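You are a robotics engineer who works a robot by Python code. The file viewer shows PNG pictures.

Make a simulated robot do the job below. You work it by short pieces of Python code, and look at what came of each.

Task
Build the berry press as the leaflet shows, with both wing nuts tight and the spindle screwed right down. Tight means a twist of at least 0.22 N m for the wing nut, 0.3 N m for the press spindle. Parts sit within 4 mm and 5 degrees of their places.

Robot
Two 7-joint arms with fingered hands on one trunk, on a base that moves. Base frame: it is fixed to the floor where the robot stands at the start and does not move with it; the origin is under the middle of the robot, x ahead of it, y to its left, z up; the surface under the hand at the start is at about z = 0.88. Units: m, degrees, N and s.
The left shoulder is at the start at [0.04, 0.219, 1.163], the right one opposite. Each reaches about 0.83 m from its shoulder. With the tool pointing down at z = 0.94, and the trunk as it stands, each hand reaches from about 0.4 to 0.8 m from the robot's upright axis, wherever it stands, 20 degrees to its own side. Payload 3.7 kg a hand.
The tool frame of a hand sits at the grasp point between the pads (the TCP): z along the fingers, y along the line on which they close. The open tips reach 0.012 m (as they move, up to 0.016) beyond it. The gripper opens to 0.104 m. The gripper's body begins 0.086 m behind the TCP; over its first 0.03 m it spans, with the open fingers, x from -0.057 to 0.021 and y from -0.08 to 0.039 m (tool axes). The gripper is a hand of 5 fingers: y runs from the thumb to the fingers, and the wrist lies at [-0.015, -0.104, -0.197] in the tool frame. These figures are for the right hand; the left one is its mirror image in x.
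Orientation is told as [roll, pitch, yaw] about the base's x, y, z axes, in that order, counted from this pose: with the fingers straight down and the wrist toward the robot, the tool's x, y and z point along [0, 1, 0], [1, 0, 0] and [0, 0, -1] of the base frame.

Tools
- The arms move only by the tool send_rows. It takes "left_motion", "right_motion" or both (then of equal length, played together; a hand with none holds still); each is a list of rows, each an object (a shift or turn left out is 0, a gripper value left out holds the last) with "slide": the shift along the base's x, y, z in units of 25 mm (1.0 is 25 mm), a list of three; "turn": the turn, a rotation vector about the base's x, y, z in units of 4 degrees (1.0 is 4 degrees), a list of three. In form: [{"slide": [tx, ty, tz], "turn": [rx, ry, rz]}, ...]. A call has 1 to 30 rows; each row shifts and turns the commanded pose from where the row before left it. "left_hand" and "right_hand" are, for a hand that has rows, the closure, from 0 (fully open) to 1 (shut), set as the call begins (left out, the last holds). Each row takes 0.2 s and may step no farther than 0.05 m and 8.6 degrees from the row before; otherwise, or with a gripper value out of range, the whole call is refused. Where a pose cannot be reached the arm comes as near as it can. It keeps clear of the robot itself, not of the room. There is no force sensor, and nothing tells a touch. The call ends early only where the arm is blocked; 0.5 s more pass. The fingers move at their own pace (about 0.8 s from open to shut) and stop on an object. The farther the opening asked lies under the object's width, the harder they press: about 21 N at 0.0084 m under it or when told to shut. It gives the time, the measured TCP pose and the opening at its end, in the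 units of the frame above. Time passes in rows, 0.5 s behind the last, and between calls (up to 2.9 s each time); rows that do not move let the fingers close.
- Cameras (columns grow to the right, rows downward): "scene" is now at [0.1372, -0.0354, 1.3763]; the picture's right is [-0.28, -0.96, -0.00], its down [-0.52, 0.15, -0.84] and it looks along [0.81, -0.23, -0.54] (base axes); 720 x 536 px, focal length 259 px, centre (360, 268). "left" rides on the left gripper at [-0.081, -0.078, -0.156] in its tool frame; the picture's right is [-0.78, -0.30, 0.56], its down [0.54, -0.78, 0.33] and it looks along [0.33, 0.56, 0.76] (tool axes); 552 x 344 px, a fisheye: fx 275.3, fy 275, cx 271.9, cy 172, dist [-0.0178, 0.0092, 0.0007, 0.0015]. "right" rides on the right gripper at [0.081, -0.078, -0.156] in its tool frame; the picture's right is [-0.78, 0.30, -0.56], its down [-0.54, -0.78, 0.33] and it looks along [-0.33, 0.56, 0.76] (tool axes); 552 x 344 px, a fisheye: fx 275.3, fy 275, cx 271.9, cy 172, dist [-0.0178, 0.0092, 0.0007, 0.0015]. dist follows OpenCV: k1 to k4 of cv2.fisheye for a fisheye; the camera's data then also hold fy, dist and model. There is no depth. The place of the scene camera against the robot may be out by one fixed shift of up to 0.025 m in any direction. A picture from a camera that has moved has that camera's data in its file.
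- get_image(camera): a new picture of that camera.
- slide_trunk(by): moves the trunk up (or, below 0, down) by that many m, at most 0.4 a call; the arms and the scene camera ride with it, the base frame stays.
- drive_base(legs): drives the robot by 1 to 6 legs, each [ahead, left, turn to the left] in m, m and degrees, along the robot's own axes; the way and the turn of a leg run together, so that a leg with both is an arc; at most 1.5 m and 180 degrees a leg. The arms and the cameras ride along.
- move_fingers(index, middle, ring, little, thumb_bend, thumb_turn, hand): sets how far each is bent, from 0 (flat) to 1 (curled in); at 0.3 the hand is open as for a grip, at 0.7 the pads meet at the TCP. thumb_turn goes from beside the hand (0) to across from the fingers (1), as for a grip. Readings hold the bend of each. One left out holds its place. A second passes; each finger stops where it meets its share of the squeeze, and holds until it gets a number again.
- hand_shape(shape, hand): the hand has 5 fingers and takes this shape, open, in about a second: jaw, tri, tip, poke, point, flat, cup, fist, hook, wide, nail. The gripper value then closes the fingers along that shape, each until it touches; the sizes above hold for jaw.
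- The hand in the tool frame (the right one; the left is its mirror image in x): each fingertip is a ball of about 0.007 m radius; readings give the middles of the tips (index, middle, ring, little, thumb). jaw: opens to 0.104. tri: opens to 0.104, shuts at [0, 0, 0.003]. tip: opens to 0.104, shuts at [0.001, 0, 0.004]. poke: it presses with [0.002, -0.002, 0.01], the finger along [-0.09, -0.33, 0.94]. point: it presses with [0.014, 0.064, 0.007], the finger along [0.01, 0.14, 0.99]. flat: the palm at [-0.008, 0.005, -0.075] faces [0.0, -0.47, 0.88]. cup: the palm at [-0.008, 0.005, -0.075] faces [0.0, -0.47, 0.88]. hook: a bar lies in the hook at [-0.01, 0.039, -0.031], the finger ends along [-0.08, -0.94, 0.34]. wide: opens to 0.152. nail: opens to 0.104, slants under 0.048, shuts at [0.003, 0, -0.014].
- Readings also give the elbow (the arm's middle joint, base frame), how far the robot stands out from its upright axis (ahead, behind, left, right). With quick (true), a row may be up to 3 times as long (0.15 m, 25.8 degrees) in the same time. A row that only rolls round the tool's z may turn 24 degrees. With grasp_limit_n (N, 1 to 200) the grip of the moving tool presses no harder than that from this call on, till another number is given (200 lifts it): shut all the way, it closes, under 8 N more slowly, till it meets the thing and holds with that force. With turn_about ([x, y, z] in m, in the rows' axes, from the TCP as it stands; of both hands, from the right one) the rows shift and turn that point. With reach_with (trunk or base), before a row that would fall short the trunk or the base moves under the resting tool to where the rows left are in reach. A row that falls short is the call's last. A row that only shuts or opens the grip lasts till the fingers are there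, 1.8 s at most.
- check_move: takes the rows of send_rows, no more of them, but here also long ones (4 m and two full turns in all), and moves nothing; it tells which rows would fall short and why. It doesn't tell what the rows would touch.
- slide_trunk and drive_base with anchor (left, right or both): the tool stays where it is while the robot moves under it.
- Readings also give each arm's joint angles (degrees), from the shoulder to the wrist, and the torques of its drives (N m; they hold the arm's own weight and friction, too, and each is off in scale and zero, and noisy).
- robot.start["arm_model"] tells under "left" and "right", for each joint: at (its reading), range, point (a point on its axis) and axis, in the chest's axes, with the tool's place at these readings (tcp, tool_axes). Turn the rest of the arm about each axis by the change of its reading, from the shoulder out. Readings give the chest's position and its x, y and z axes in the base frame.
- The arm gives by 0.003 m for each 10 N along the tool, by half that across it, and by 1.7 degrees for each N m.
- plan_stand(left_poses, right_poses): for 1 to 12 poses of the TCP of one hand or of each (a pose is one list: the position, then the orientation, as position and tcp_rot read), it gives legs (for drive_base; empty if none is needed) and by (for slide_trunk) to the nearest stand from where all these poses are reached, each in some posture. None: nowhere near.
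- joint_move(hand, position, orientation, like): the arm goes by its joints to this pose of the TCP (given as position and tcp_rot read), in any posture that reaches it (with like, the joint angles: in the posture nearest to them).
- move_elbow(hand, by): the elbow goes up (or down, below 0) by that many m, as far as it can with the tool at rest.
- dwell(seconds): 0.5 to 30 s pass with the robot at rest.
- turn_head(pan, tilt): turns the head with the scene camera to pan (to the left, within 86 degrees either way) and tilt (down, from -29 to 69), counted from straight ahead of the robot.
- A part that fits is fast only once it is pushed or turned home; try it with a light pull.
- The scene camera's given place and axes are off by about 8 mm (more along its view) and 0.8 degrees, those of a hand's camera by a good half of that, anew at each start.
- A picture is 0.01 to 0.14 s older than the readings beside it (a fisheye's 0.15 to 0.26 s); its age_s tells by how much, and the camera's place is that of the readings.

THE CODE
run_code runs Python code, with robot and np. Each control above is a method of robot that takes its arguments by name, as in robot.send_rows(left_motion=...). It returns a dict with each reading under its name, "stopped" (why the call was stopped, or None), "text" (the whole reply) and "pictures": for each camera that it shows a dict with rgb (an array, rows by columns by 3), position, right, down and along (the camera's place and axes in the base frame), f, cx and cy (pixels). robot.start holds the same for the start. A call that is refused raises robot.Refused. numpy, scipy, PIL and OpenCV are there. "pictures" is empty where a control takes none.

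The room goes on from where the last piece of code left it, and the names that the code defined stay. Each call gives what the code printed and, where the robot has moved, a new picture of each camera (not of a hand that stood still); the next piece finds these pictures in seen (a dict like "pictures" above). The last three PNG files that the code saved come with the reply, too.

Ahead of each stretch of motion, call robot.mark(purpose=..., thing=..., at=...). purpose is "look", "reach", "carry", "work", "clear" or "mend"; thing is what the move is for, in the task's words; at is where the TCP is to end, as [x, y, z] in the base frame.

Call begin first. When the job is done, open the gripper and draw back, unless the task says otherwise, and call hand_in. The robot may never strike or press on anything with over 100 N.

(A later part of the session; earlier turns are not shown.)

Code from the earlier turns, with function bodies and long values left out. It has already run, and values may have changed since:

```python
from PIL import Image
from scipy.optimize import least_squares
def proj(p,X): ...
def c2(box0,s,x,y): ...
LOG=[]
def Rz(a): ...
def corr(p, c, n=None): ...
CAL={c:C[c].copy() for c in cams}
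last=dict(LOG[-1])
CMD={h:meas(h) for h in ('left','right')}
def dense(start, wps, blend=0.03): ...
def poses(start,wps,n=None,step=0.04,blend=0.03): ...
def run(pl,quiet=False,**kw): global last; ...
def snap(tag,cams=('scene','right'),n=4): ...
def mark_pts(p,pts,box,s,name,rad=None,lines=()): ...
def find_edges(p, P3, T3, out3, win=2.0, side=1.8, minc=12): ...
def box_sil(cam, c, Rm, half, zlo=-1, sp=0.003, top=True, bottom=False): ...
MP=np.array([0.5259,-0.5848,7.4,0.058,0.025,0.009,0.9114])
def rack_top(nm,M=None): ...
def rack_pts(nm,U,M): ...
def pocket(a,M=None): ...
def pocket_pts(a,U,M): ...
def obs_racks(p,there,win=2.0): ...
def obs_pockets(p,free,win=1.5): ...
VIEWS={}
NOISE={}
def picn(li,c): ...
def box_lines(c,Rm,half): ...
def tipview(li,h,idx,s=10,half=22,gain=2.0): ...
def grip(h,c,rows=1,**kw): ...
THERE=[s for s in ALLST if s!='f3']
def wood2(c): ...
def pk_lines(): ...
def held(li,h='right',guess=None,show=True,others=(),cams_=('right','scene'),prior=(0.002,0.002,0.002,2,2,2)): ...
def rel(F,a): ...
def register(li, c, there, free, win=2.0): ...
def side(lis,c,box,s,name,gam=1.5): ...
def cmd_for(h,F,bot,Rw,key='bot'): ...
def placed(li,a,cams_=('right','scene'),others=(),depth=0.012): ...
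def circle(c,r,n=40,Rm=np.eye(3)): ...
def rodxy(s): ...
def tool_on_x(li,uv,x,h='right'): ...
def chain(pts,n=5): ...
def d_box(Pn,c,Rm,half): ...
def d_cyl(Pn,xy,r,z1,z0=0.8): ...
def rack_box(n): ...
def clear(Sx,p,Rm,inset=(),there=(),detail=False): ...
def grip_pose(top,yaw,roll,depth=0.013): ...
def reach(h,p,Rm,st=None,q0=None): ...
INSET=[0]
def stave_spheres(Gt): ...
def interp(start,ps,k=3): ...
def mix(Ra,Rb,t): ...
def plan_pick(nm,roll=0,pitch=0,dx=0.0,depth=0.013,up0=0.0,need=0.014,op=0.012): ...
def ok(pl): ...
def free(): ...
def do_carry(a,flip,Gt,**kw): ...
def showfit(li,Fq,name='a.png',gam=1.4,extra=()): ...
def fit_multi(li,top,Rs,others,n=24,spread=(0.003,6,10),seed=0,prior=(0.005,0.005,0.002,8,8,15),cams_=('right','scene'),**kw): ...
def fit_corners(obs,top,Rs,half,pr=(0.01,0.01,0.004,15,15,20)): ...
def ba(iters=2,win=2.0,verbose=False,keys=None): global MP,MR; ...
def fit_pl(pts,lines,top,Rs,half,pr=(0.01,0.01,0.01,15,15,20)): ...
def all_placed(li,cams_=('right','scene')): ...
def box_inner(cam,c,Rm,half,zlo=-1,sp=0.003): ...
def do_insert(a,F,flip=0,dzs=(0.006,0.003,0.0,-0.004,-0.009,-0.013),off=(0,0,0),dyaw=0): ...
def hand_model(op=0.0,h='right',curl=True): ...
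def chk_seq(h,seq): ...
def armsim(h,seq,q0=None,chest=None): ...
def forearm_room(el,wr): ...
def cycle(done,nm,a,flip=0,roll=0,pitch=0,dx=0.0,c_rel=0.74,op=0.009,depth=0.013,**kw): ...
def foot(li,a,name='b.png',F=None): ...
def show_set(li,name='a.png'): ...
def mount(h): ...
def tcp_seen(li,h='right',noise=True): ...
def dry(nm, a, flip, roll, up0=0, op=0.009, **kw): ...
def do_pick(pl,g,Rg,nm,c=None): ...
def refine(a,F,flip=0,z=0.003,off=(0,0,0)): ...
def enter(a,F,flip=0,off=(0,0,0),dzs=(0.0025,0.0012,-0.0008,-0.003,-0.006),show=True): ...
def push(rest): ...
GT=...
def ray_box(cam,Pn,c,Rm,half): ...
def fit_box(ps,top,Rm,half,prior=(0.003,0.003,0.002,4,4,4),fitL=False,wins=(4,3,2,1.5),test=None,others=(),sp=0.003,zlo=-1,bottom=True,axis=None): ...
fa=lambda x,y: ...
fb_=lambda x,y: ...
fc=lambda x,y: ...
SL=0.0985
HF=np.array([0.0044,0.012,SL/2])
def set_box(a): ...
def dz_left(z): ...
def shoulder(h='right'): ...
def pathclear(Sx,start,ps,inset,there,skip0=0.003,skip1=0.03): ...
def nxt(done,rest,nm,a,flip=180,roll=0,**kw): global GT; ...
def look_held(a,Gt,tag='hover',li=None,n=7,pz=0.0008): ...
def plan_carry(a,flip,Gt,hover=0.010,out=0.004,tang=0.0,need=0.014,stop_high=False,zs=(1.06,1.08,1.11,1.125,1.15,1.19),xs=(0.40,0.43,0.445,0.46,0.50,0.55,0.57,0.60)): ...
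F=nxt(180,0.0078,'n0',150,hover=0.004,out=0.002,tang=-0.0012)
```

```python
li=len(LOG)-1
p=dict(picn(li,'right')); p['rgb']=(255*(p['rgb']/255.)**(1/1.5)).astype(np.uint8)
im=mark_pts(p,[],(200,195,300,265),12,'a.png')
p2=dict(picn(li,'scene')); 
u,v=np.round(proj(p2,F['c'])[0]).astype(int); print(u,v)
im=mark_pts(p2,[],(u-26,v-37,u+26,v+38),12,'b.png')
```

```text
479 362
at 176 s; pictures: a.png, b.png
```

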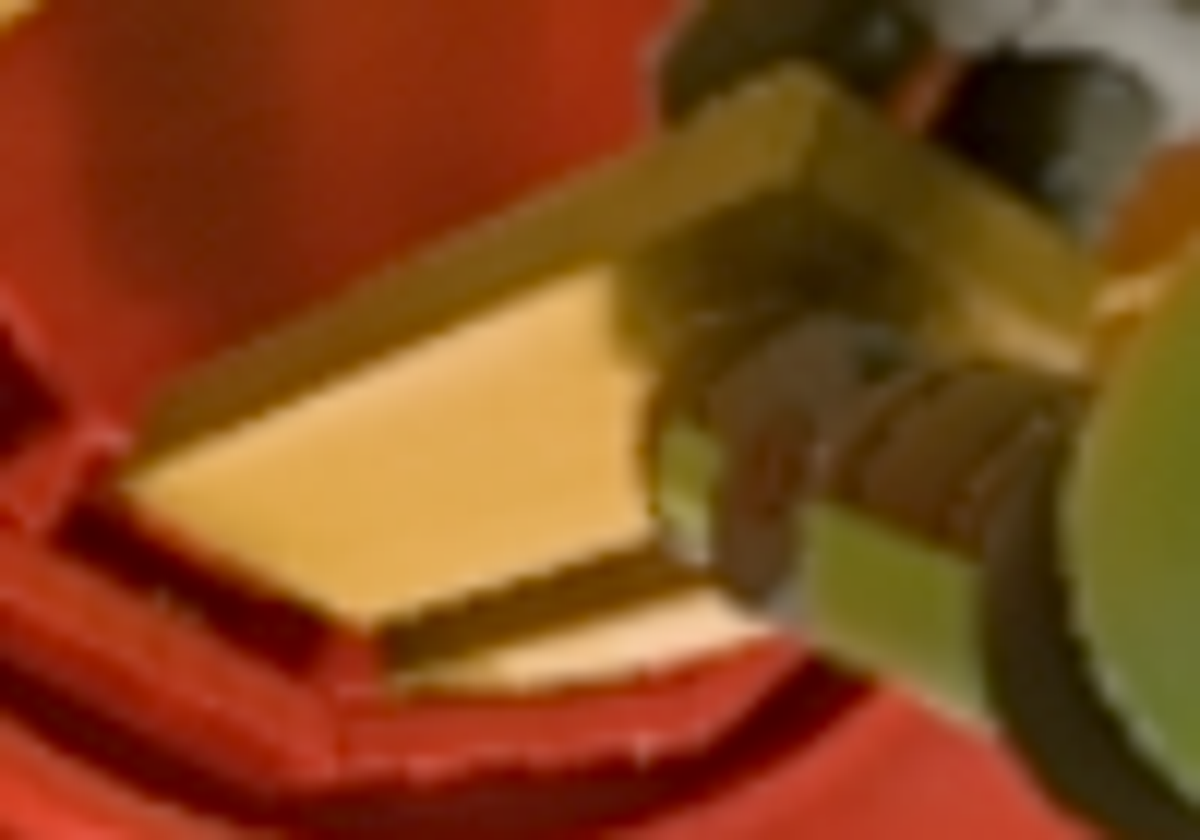

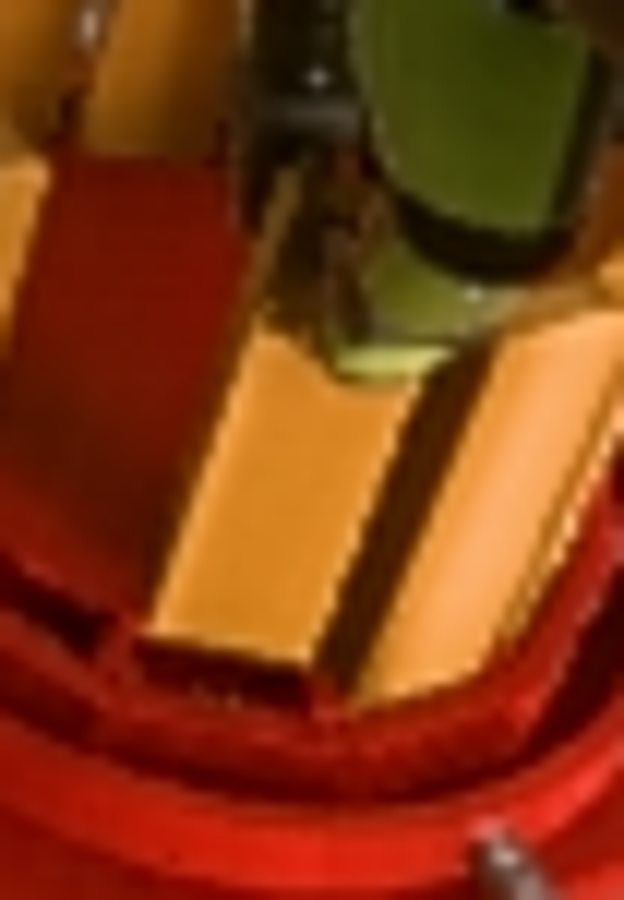

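```python
print(HF)
pr_,ps_=picn(li,'right'),picn(li,'scene')
for u in [(-1,1,-1),(-1,-1,-1),(1,1,-1),(1,1,1),(-1,1,1),(-1,-1,1),(1,-1,1)]:
    P=F['c']+F['R']@(np.array(u)*HF); print(u,np.round((proj(pr_,P)[0]-[200,195]+0.5)*12),np.round((proj(ps_,P)[0]-[453,325]+0.5)*12))
A=lambda x,y:c2((200,195),12,x,y); B=lambda x,y:c2((453,325),12,x,y)
obs=[(pr_,(-1,1,-1),A(112,490)),(pr_,(-1,-1,-1),A(365,634)),(pr_,(1,1,1),A(797,56)),(ps_,(-1,1,-1),B(143,630)),(ps_,(-1,-1,-1),B(308,662))]
f1=fit_corners(obs,F['top'],F['R'],HF); rel(f1,150)
oth=[(c,Rm,h+0.001) for c,Rm,h in map(set_box,INSET)]
f2=fit_box([pr_,ps_],f1['top'],f1['R'],HF,prior=(0.002,0.002,0.002,3,3,6),others=oth,wins=(2,1.5)); rel(f2,150)
def showfit(li,f,name='a.png'):
    ims=[]; lines=box_lines(f['c'],f['R'],f['half'])+pk_lines()
    for p in (picn(li,'right'),picn(li,'scene')):
        p=dict(p); p['rgb']=(255*(p['rgb']/255.)**(1/1.3)).astype(np.uint8); u,v=np.round(proj(p,f['c']+[0,0,0.003])[0]).astype(int)
        ims.append(mark_pts(p,[],(u-55,v-40,u+55,v+40),9,None,lines=lines)[:720] if p.get('model') else mark_pts(p,[],(u-26,v-36,u+26,v+36),10,None,lines=lines))
    Image.fromarray(np.hstack(ims)).save(name)
showfit(li,f1,'a.png'); showfit(li,f2,'b.png')
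pp,Rt=tcp_seen(li); print(np.round(Rt.T@(f2['top']-pp)*1000,1),np.round(Rt.T@(f1['top']-pp)*1000,1))
```

```text
[0.0044 0.012  0.0493]
(-1, 1, -1) [114. 507.] [161. 645.]
(-1, -1, -1) [364. 627.] [320. 668.]
(1, 1, -1) [151. 411.] [153. 595.]
(1, 1, 1) [786. 180.] [307. 208.]
(-1, 1, 1) [740. 318.] [319. 260.]
(-1, -1, 1) [1073.  491.] [501. 283.]
(1, -1, 1) [1110.  357.] [486. 231.]
res px [-0.2 -0.1 -0.6 -0.2 -0.   0.   0.8 -0.1  0.6 -0.1]
bottom - pocket (radial, tangential, z) mm [-2.9  0.   9.7] tilt [ 1.5  1.2 -1.6] n [5] in tool 
bottom - pocket (radial, tangential, z) mm [-2.9  0.4  8.5] tilt [1.4 0.7 0.2] n [82, 44] in tool 
[  2.    0.3 -12.2] [  2.6  -0.4 -13.4]
at 176 s; pictures: a.png, b.png
```

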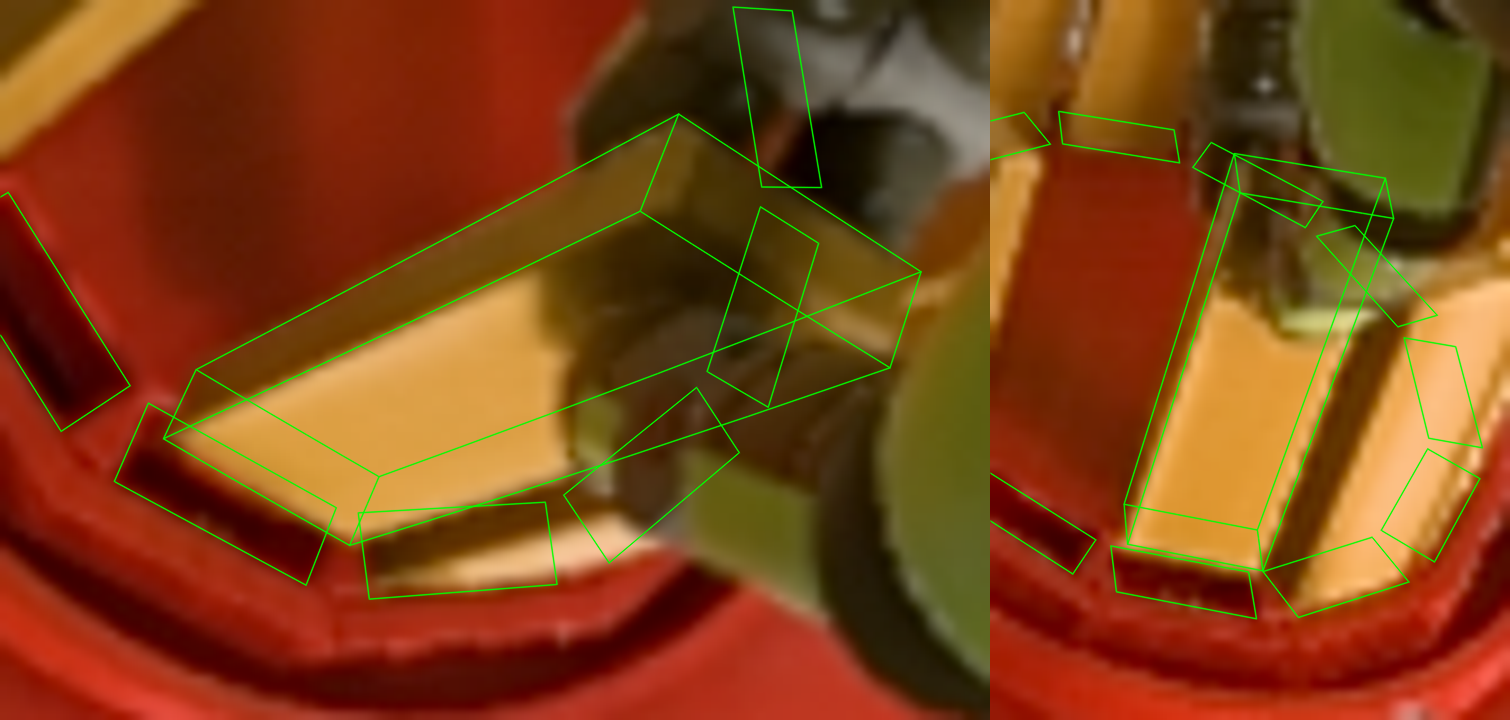

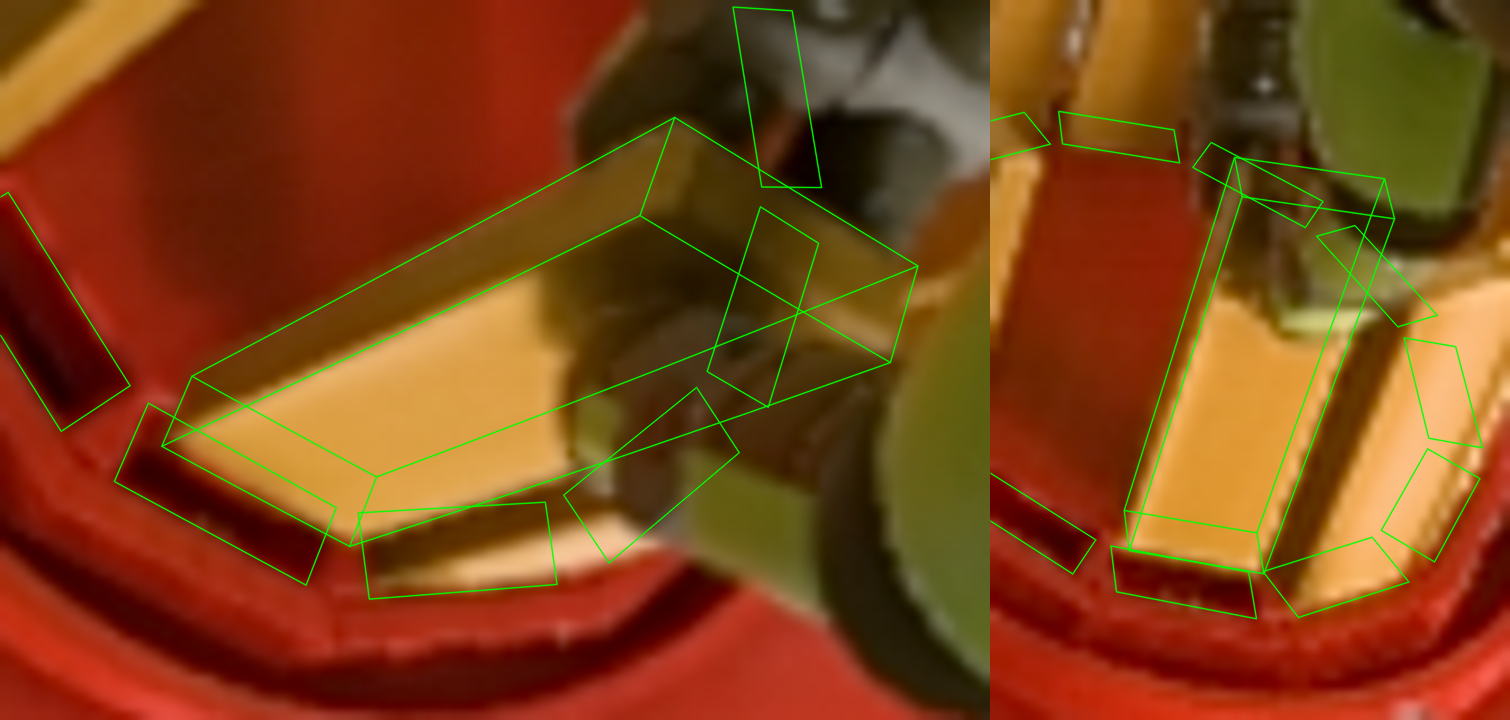

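```python
F=f2; F['tool']=(Rt.T@(F['top']-pp),Rt.T@F['R']); F['cmd']=CMD['right']
F=refine(150,F,180,z=0.004)
```

```text
right t 177.1 at [ 0.4685 -0.5638  1.0048] rot [1.2, -1.9, -22.7] meas-cmd mm [-0.  -1.1  1.2] deg [-0.1  0.2  0. ] open 0.0062 q [105  81 -97 143  59 -93  91]
tips [[0.008, 0.01, 0.0038], [-0.0097, 0.0112, 0.0035], [-0.0001, -0.0094, 0.003]]
LOG 55 hover 150
right reg 18 [-0.1  0.3 -0.1] [-0.03 -0.01 -0.01]
scene reg 60 [ 0.  -0.1 -0.1] [0.   0.01 0.02]
bottom - pocket (radial, tangential, z) mm [ 0.6 -1.1  3.3] tilt [-0.3  0.   0.1] n [109, 28] in tool [  1.7   0.4 -12. ]
starts [(191, 0.0, 0.0), (189, 0.1, -0.1), (188, 0.0, 0.1)] planned [  2.    0.3 -12.2] seen-cmd [ 0.5 -0.6  1. ]
origin (np.int64(196), np.int64(218))
at 177 s; pictures: scene, right, a.png, b.png
```

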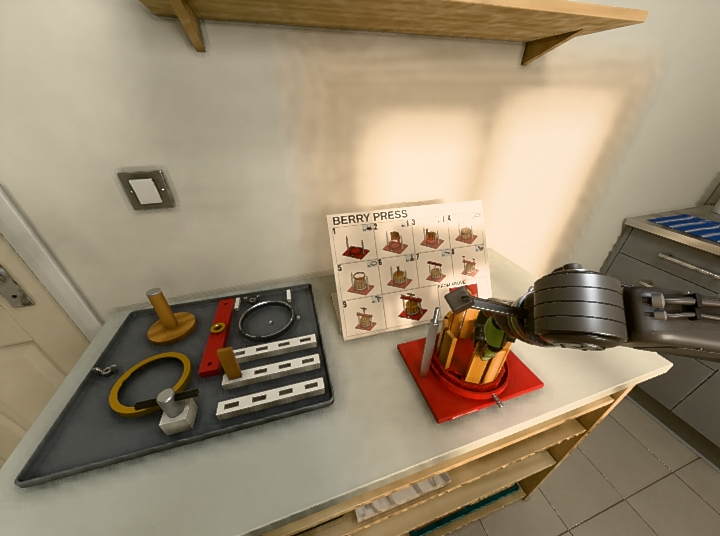

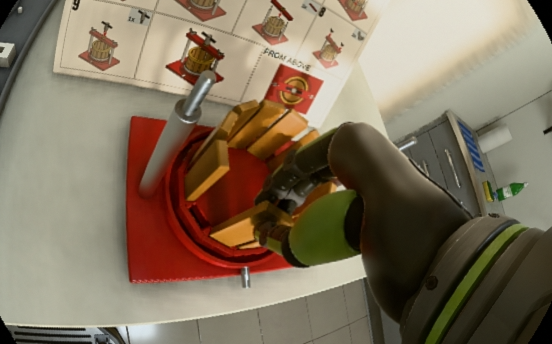

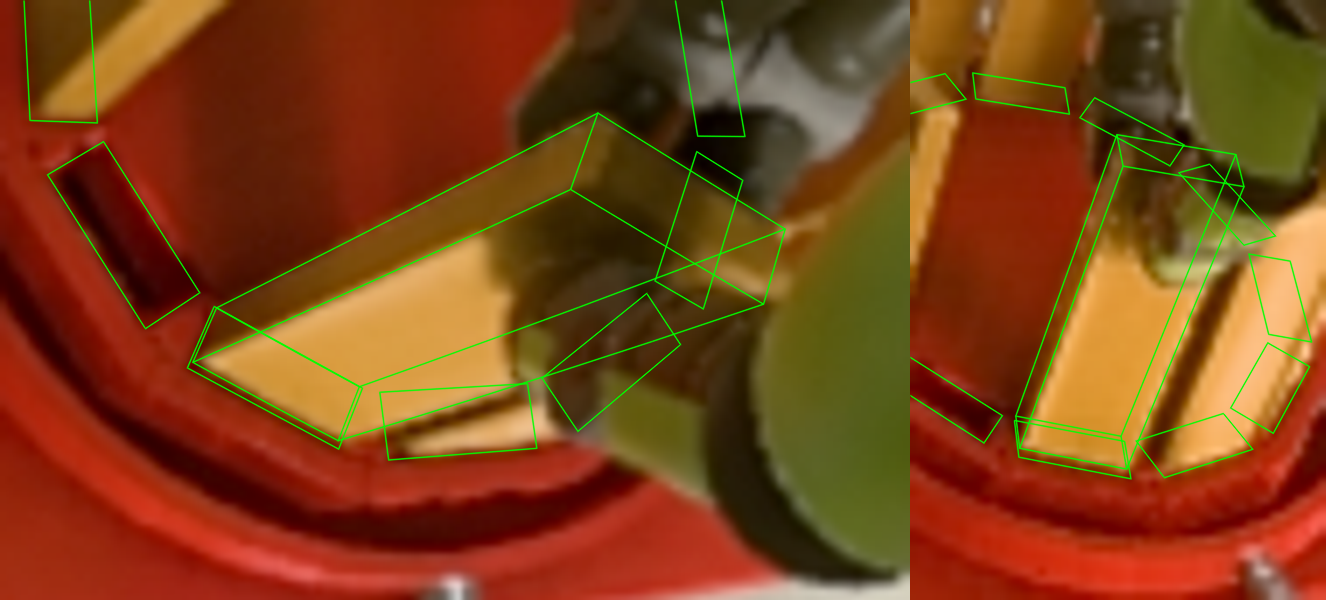

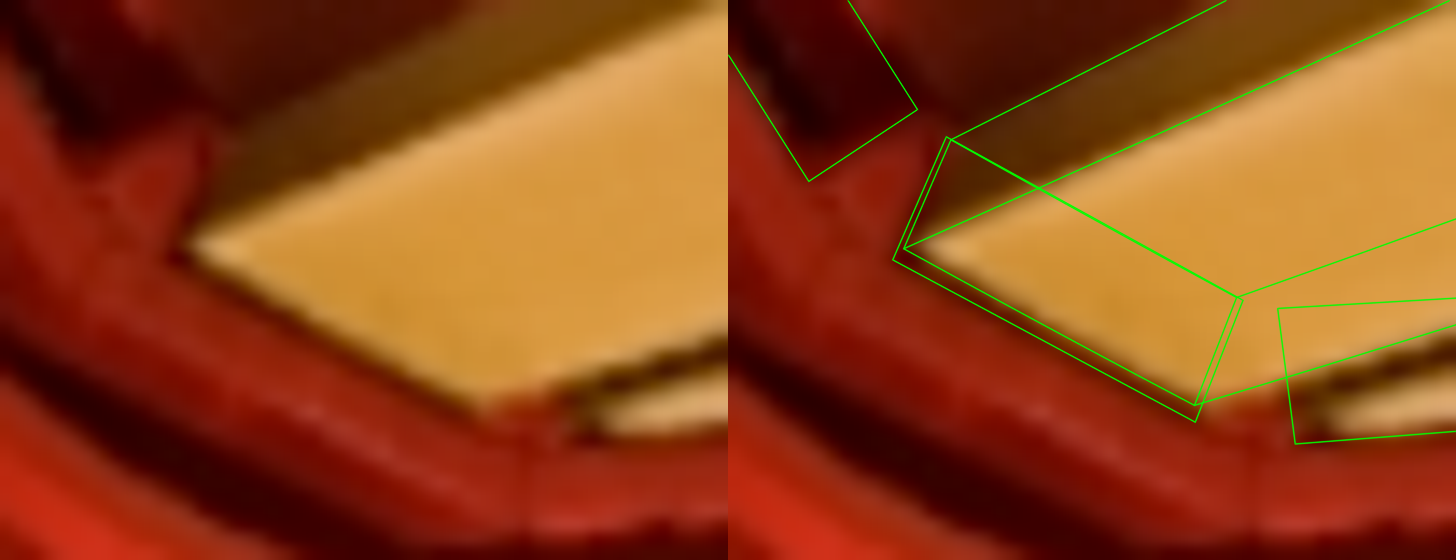

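```python
print(enter(150,F,180,off=(0.0001,-0.0001,0),dzs=(0.0026,0.001,-0.0012,-0.004,-0.008)))
```

```text
right t 178.6 at [ 0.469  -0.5645  0.9926] rot [1.2, -1.9, -22.7] meas-cmd mm [ 0.2 -1.1  0.3] deg [0.1 0.1 0.1] open 0.0077 q [103  81 -98 144  56 -91  92]
tips [[0.0087, 0.0099, 0.0032], [-0.0097, 0.0112, 0.0035], [-0.0002, -0.0088, 0.0019]]
LOG 56 in 150
right reg 18 [-0.6  0.1 -0.2] [-0.01 -0.06  0.01]
scene reg 59 [ 0.  -0.1 -0.2] [0.   0.01 0.02]
foot if it did not slip [ 0.2 -0.7 -8.9]
0.00820000000000001
at 179 s; pictures: scene, right, a.png
```

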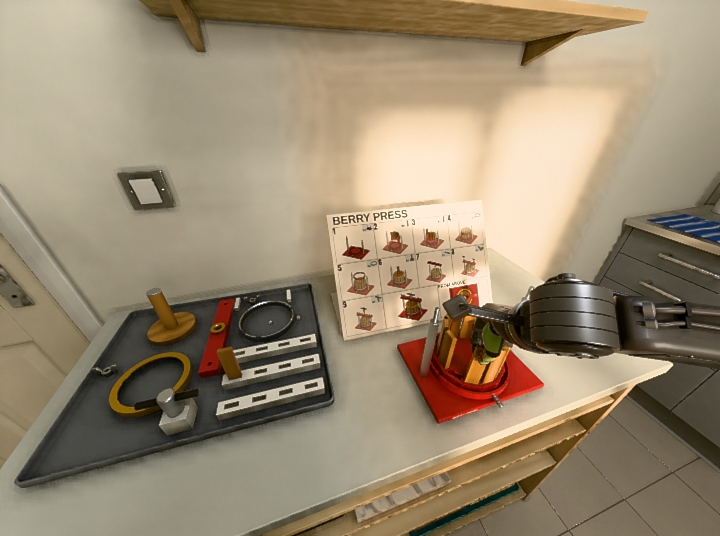

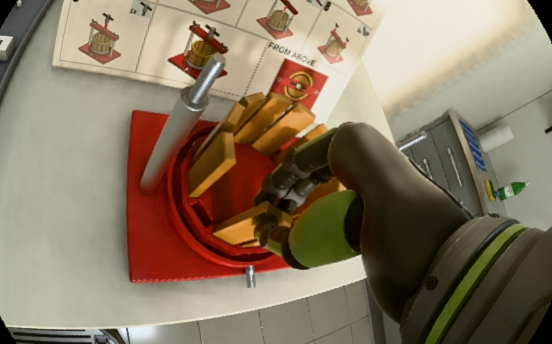

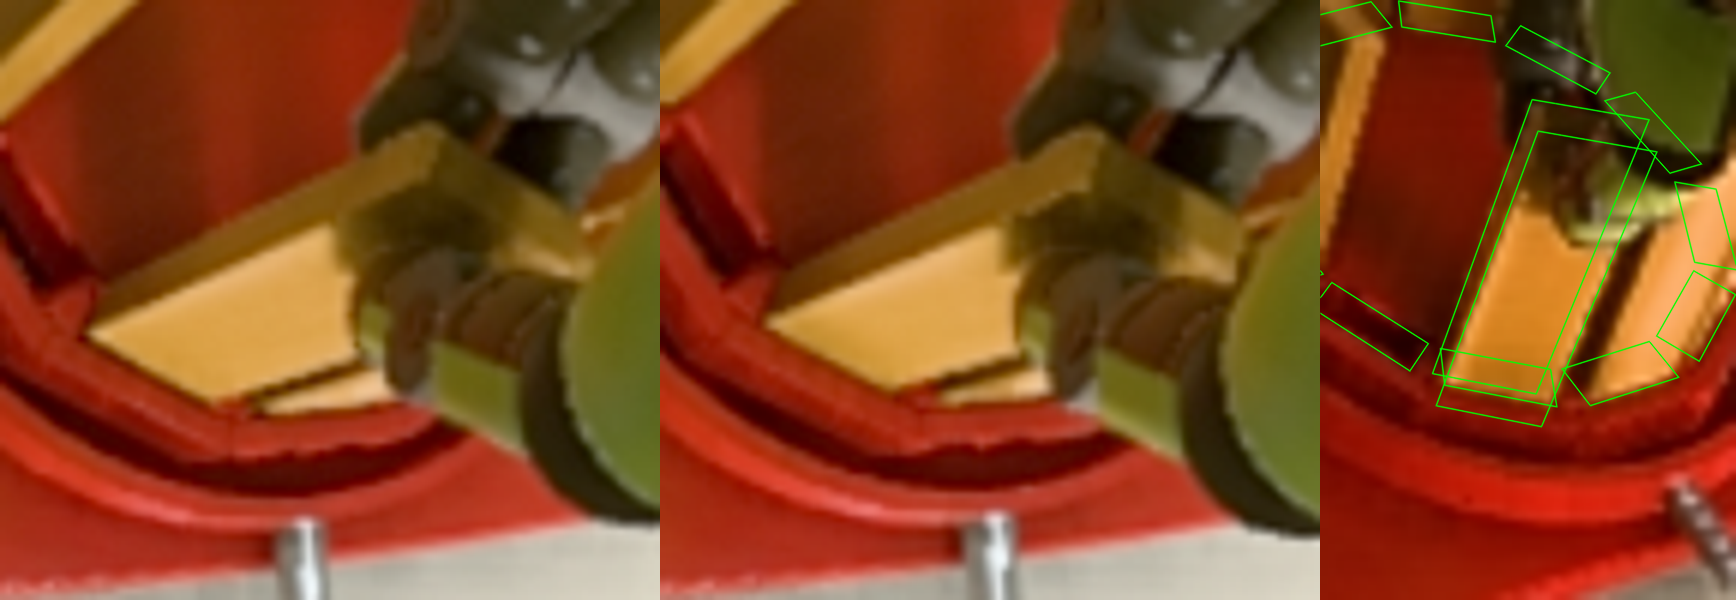

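```python
F=nxt(150,0.008,'m0',120,hover=0.004,out=0.002,tang=0.0)
```

```text
right t 179.3 at [ 0.4695 -0.5629  0.9874] rot [1.4, -2.2, -22.7] meas-cmd mm [0.7 0.5 3.1] deg [ 0.2 -0.2  0.1] open 0.0068 q [102  81 -98 144  55 -91  92]
pick m0 clear mm [ 2.1 14.1] via (1.07, 0.46) rows 18
carry 120 clear mm [ 2.7 21.9] via (1.02, 1.06, 0.445, 0.02) rows 17
27 every row is in reach
right t 184.6 at [ 0.5694 -0.1111  0.9725] rot [-0.3, -0.1, 6.1] meas-cmd mm [ 2.2 -1.7  0.4] deg [-0.3 -0.1  0. ] open 0.0273 q [ 94  -3 -93  80  58 -84  86]
right reg 26 [ 0.  -0.9  0.1] [0.06 0.   0.  ]
seen-cmd [ 1.7 -1.   0.3]
right t 186.1 at [ 0.5692 -0.1116  0.9717] rot [-0.4, -0.1, 6.1] meas-cmd mm [ 2.  -2.2 -0.4] deg [-0.4 -0.1  0. ] open 0.0071 q [ 94  -3 -93  79  58 -84  86]
tips [[0.0085, 0.0091, 0.004], [-0.0085, 0.0106, 0.0028], [-0.0004, -0.0108, 0.003]] bend [0.68, 0.68, 0.96, 0.97, 0.67, 1.0]
carry 120 clear mm [ 3.1 14. ] via (1.02, 1.06, 0.46, 0.02) rows 17
right t 190.6 at [ 0.4884 -0.5403  1.0087] rot [-0.2, -2.8, -52.6] meas-cmd mm [ 0.3 -0.3  0.7] deg [-0.1  0.2 -0.1] open 0.0062 q [ 128   54 -125  133   74 -101  131]
tips [[0.0085, 0.0091, 0.004], [-0.0093, 0.0088, 0.0027], [0.0001, -0.01, 0.0034]]
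LOG 58 hover 120
right reg 0 [0. 0. 0.] [0. 0. 0.]
scene reg 0 [0. 0. 0.] [0. 0. 0.]
bottom - pocket (radial, tangential, z) mm [ 4.1 -0.   4. ] tilt [-0.3 -2.  16.4] n [68, 34] in tool [ 0.9 -2.7 -9.3]
starts [(123, 0.0, 0.0), (114, 10.4, 0.3), (114, 6.9, -17.4), (114, 10.5, 1.4), (105, 6.9, -17.8), (100, 6.9, -12.6), (87, 6.8, -11.7)] planned [ 0.6 -2.3 -9.5] seen-cmd [ 0.8 -1.6  0.2]
origin (np.int64(191), np.int64(221))
at 191 s; pictures: scene, right, a.png, b.png
```

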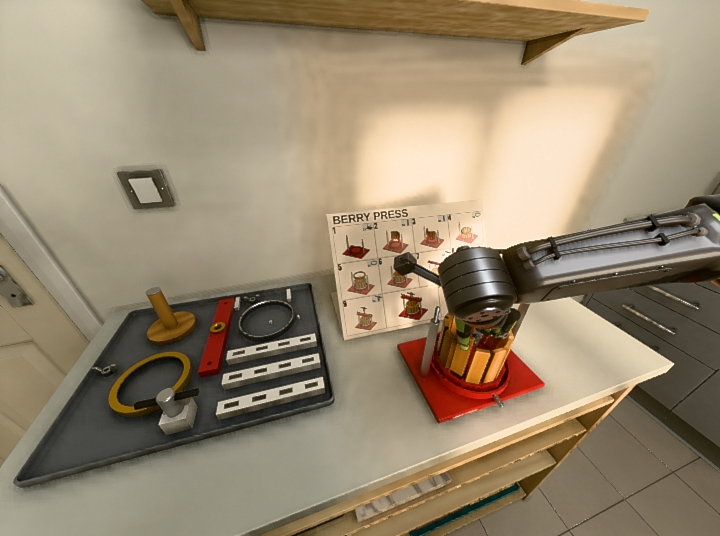

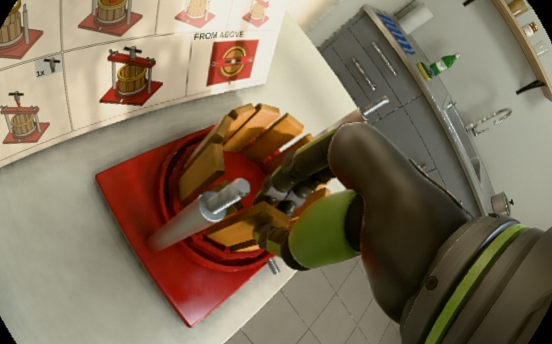

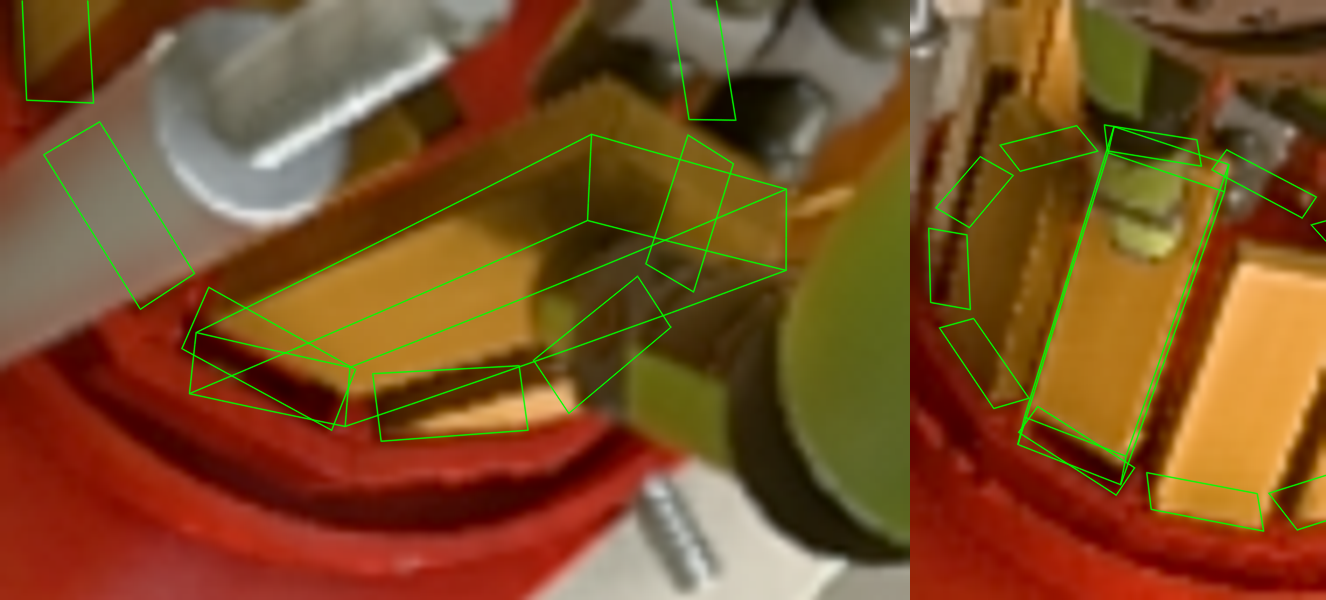

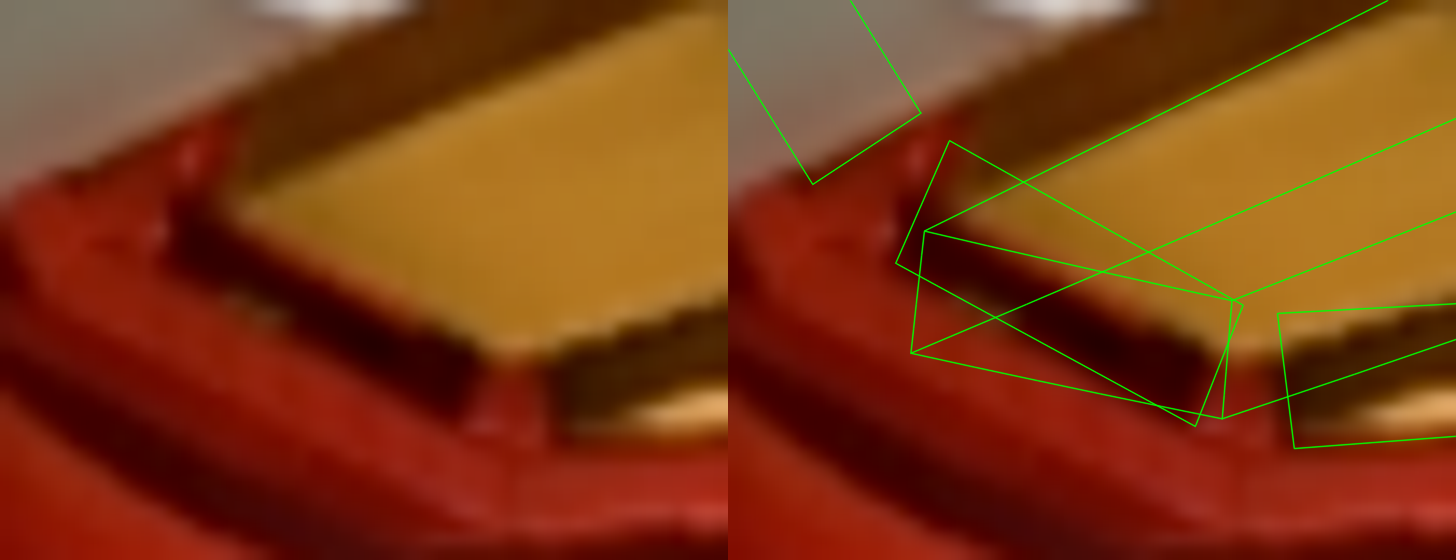

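```python
li=len(LOG)-1
p=dict(picn(li,'right')); p['rgb']=(255*(p['rgb']/255.)**(1/1.5)).astype(np.uint8)
im=mark_pts(p,[],(200,195,300,265),12,'a.png')
p2=dict(picn(li,'scene')); p2['rgb']=(255*(p2['rgb']/255.)**(1/1.4)).astype(np.uint8)
im=mark_pts(p2,[],(433,318,493,390),12,'b.png')
```

```text
at 191 s; pictures: a.png, b.png
```

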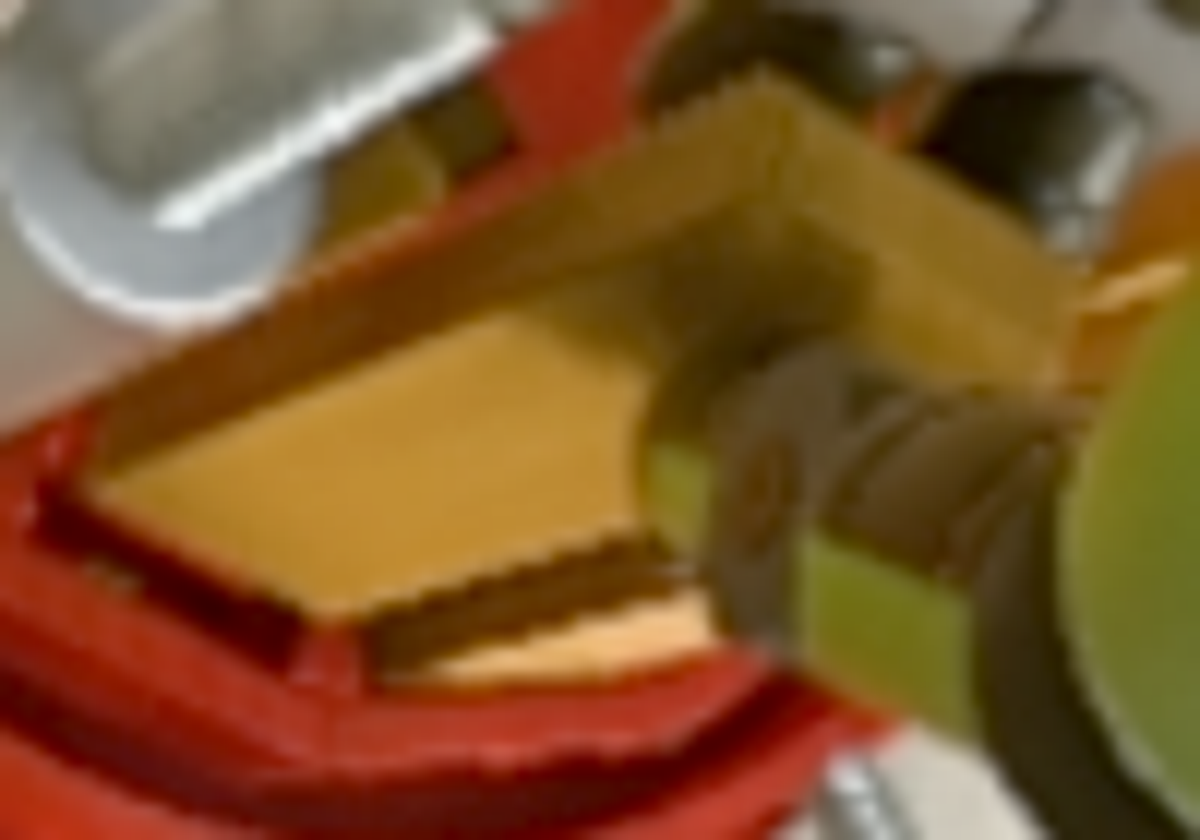

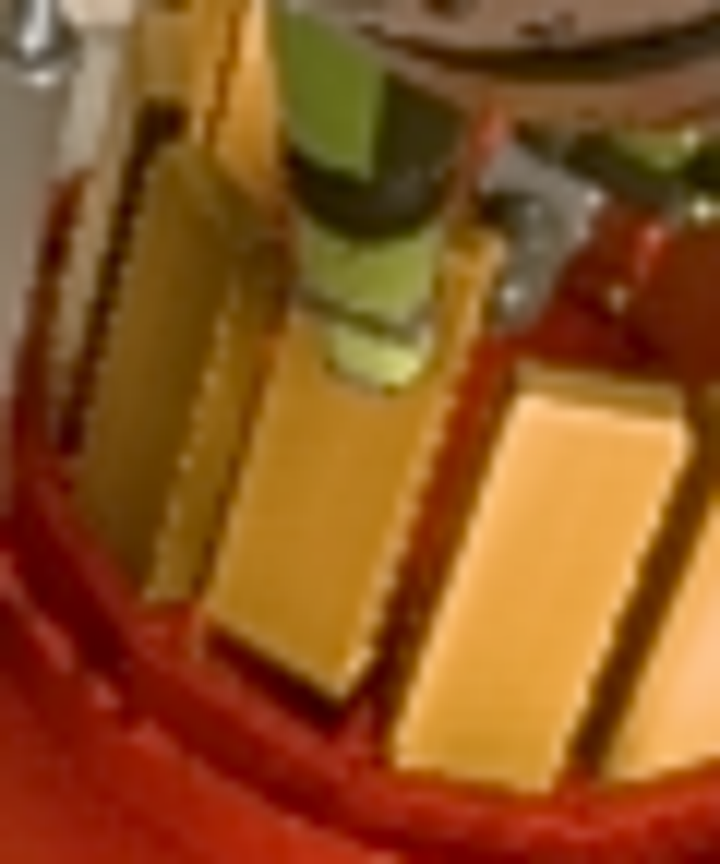

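```python
def pale(c):  # the table
    r,g,b=c[...,0]+1e-6,c[...,1],c[...,2]; return (g/r>0.72)&(r>70)
def base_pose(x): return np.array([x[0],x[1],(x[5]+x[6])/2]),Rz(x[2]),np.array([x[3],x[4],(x[5]-x[6])/2])
def obs_base(p,x,win=2.0):
    c,Rm,h=base_pose(x); U,T,O=box_sil(p['position'],c,Rm,h,sp=0.008,bottom=True); k=np.abs(T[:,2])<0.5; U,T,O=U[k],T[k],O[k]
    P3=c+(U*h)@Rm.T; fr=(P3-p['position'])@p['along']>0.03; U,T,O,P3=U[fr],T[fr],O[fr],P3[fr]
    if not len(U): return U,np.zeros((0,2)),np.zeros((0,2))
    tg,nn,ci,co,okk=find_edges(p,P3,T@Rm.T,O@Rm.T,win,minc=14,side=2.0)
    okk&=(ci[:,1]/(ci[:,0]+1e-6)<0.45)&pale(co); return U[okk],tg[okk],nn[okk]
BX=np.array([MP[0],MP[1],MP[2],0.088,0.119,0.893,0.882])
vs=[k for k,v in VIEWS.items() if len(v[1])>=3]
for win in (3.5,2,1.5):
    E=[(picn(*k),)+obs_base(picn(*k),BX,win) for k in vs]; E=[e for e in E if len(e[1])]
    def rs(x):
        c,Rm,h=base_pose(x); rr=np.concatenate([np.sum((proj(p,c+(U*h)@Rm.T)-tg)*nn,1) for p,U,tg,nn in E]); return np.sign(rr)*np.sqrt(np.log1p((rr/0.5)**2))
    s=least_squares(rs,BX,x_scale=[.001,.001,.3,.001,.001,.001,.001]); BX=s.x; print(np.round(BX,4),len(s.fun),np.median(np.abs(s.fun)))
def reg2(li,c,there=[],fr=[],win=2.0,sg=(0.0008,0.002),wins=None):
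    n=np.zeros(6); sg=np.r_[[sg[0]]*3,[sg[1]]*3]; raw=LOG[li]['pics'][c]; cc,Rm,h=base_pose(BX)
    for w in (wins or (win,win*0.8)):
        q=corr(raw,CAL[c],n); U,tg,nn=obs_base(q,BX,w); P3=cc+(U*h)@Rm.T
        if not len(U): break
        def rs(n):
            rr=np.sum((proj(corr(raw,CAL[c],n),P3)-tg)*nn,1); return np.r_[np.sign(rr)*np.sqrt(np.log1p((rr/max(0.5,w/4))**2))*0.5,n/sg]
        n=least_squares(rs,n,x_scale=sg).x
    print(li,c,'reg2',len(U),np.round(n[:3]*1000,1),np.round(np.degrees(n[3:]),2)); return n
for k in [(52,'right'),(52,'scene'),(55,'right'),(55,'scene'),(58,'right'),(58,'scene')]:
    n=reg2(*k); a=180 if k[0]==52 else 150 if k[0]==55 else 120
    print('   pocket px shift',np.round(proj(corr(LOG[k[0]]['pics'][k[1]],CAL[k[1]],n),pocket(a))-proj(picn(*k),pocket(a)),2))
```

```text
[ 0.5239 -0.5844  7.5906  0.0895  0.1196  0.8932  0.8848] 8318 0.17329530185309516
[ 0.524  -0.5844  7.5945  0.0895  0.1196  0.8932  0.8848] 8372 0.17594065777761222
[ 0.524  -0.5844  7.595   0.0895  0.1196  0.8931  0.8848] 8379 0.17261895732020438
52 right reg2 114 [-1.3 -0.5  0.2] [ 0.03 -0.14  0.05]
   pocket px shift [[0.08 0.01]]
52 scene reg2 126 [0. 0. 0.] [-0.01  0.    0.  ]
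   pocket px shift [[-0.05 -0.13]]
55 right reg2 98 [-0.5  0.3 -0.4] [-0.04 -0.06 -0.  ]
   pocket px shift [[ 0.61 -0.08]]
55 scene reg2 127 [0. 0. 0.] [-0.    0.01  0.  ]
   pocket px shift [[ 0.04 -0.01]]
58 right reg2 95 [ 0.   0.2 -0.3] [ 0.01  0.   -0.05]
   pocket px shift [[-0.05 -0.31]]
58 scene reg2 126 [ 0. -0.  0.] [0.   0.01 0.01]
   pocket px shift [[-0.03  0.02]]
at 191 s; pictures: none, as the robot has not moved
```

```python
for c in ('right','scene'): NOISE[(li,c)]=reg2(li,c)
pr_,ps_=picn(li,'right'),picn(li,'scene')
A=lambda x,y:c2((200,195),12,x,y); B=lambda x,y:c2((433,318),12,x,y)
obs=[(pr_,(-1,1,-1),A(82,492)),(pr_,(-1,-1,-1),A(328,630)),(pr_,(1,1,1),A(770,62)),(pr_,(1,-1,1),A(1088,275)),(ps_,(-1,1,-1),B(203,615)),(ps_,(-1,-1,-1),B(338,704))]
pp,Rt=tcp_seen(li)
f1=fit_corners(obs,pp+Rt@GT[0],Rt@GT[1],HF); rel(f1,120)
oth=[(c,Rm,h+0.001) for c,Rm,h in map(set_box,INSET)]
f2=fit_box([pr_,ps_],f1['top'],f1['R'],HF,prior=(0.002,0.002,0.002,3,3,4),others=oth,wins=(1.5,1.2)); rel(f2,120)
showfit(li,f1,'a.png'); showfit(li,f2,'b.png')
print(np.round(Rt.T@(f2['top']-pp)*1000,1),np.round(Rt.T@(f1['top']-pp)*1000,1))
```

```text
58 right reg2 95 [ 0.   0.2 -0.3] [ 0.01  0.   -0.05]
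58 scene reg2 126 [ 0. -0.  0.] [0.   0.01 0.01]
res px [-0.2 -0.2 -0.1  0.2 -0.1  0.1  0.1 -0.1  0.1 -0.1  0.4 -0. ]
bottom - pocket (radial, tangential, z) mm [-2.2 -0.2  6.3] tilt [ 1.1  0.7 -1.6] n [6] in tool 
bottom - pocket (radial, tangential, z) mm [-1.3  0.   7. ] tilt [ 1.   0.2 -0.2] n [58, 27] in tool 
[  2.7  -0.6 -12.1] [  3.1  -0.7 -11.4]
at 191 s; pictures: a.png, b.png
```

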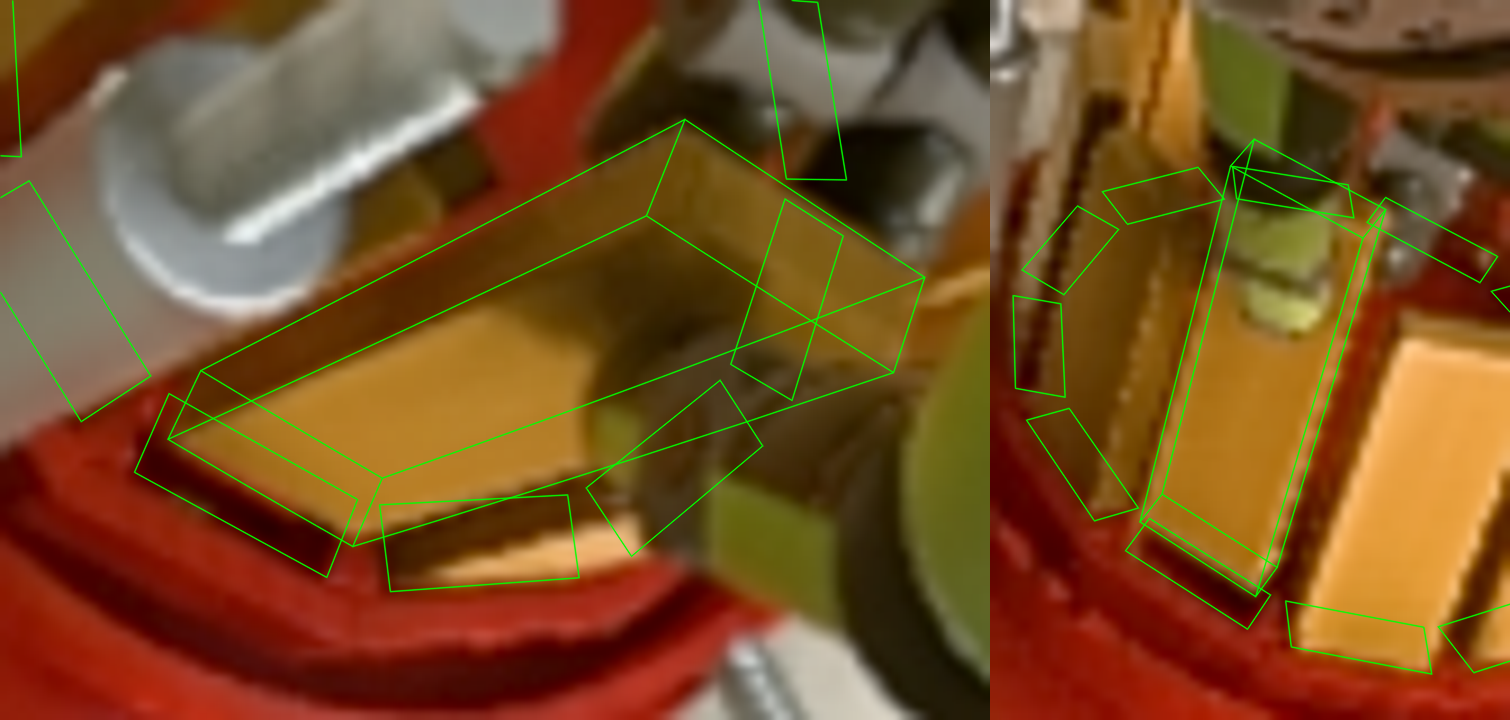

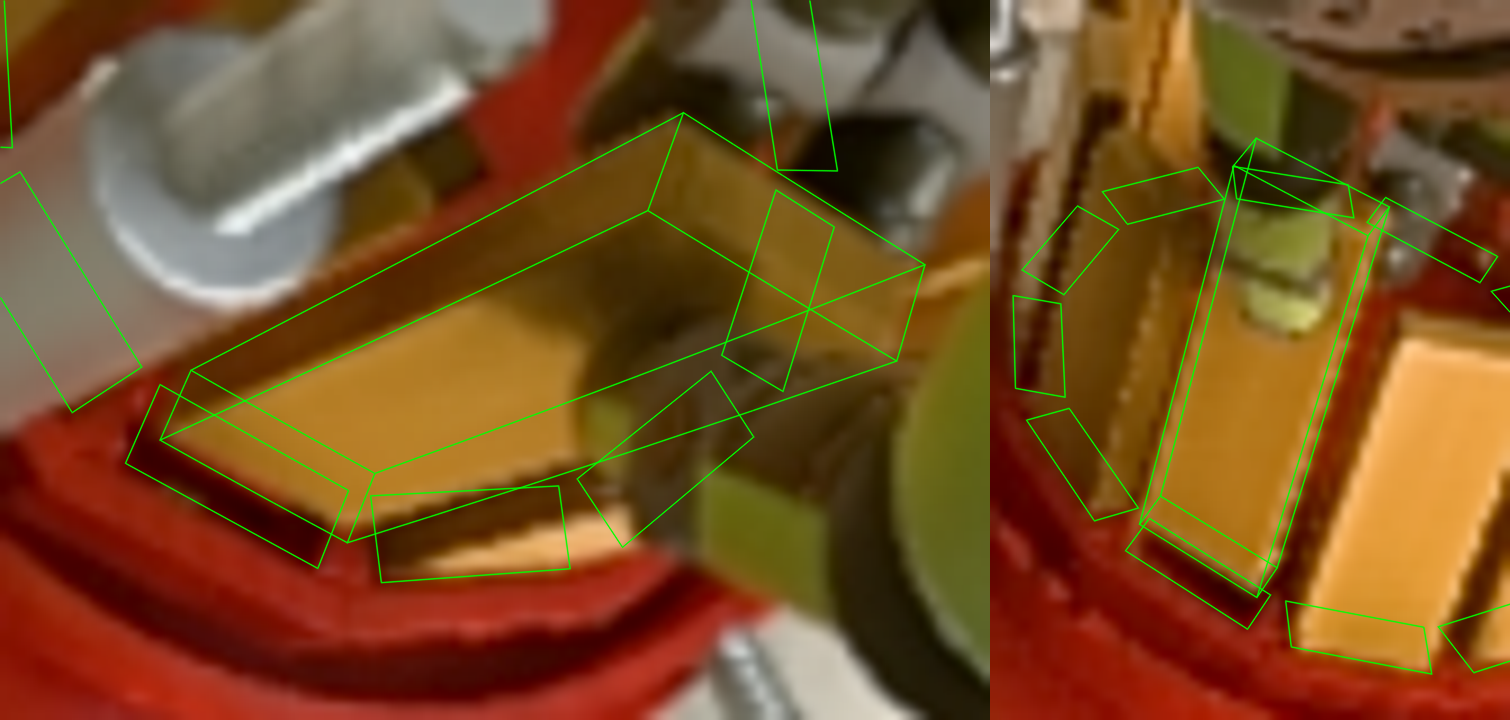

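```python
F=dict(f2); 
for k in ('top','bot','c'): F[k]=(f1[k]+f2[k])/2
F['R']=mix(f1['R'],f2['R'],0.5); F['tool']=(Rt.T@(F['top']-pp),Rt.T@F['R']); F['cmd']=CMD['right']
a=120; Rw=Rz(MP[2]+a+180); b1=pocket(a)+[0,0,0.0032]
w=[cmd_for('right',F,np.r_[(F['bot']*0.3+b1*0.7)[:2],MP[6]+0.0055],mix(F['R'],Rw,0.6)),cmd_for('right',F,b1,Rw)]
print(np.round((w[-1][0]-CMD['right'][0])*1000,1))
if ok({'right':w}):
    r=run({'right':w}); print('tips',[last['right_fingertips'][i] for i in (0,1,4)])
    snap('hover 120'); li=len(LOG)-1
    for c in ('right','scene'): NOISE[(li,c)]=reg2(li,c)
    pp,Rt=tcp_seen(li); G=F['tool']
    F=fit_box([picn(li,'right'),picn(li,'scene')],pp+Rt@G[0],Rt@G[1],HF,prior=(0.002,0.002,0.0015,2,2,3),others=oth,wins=(2,1.5,1.2)); rel(F,120)
    F['tool']=(Rt.T@(F['top']-pp),Rt.T@F['R']); F['cmd']=CMD['right']; print(np.round(F['tool'][0]*1000,1))
    showfit(li,F); foot(li,120,F=F)
```

```text
[-2.  -0.2 -3.5]
right t 191.5 at [ 0.486  -0.541   1.0058] rot [0.8, -2.6, -51.6] meas-cmd mm [-0.1 -0.8  1.3] deg [-0.4  0.   0. ] open 0.0062 q [ 128   55 -125  134   73 -100  131]
tips [[0.0085, 0.0091, 0.004], [-0.0093, 0.0088, 0.0027], [0.0001, -0.01, 0.0034]]
LOG 59 hover 120
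59 right reg2 93 [-0.8  0.2  0.1] [ 0.02 -0.08 -0.05]
59 scene reg2 124 [ 0. -0. -0.] [0.   0.01 0.01]
bottom - pocket (radial, tangential, z) mm [-0.   0.7  3.9] tilt [0.7 0.3 1.1] n [60, 21] in tool 
[  2.7  -0.2 -11.6]
origin (np.int64(193), np.int64(218))
at 191 s; pictures: scene, right, a.png, b.png
```

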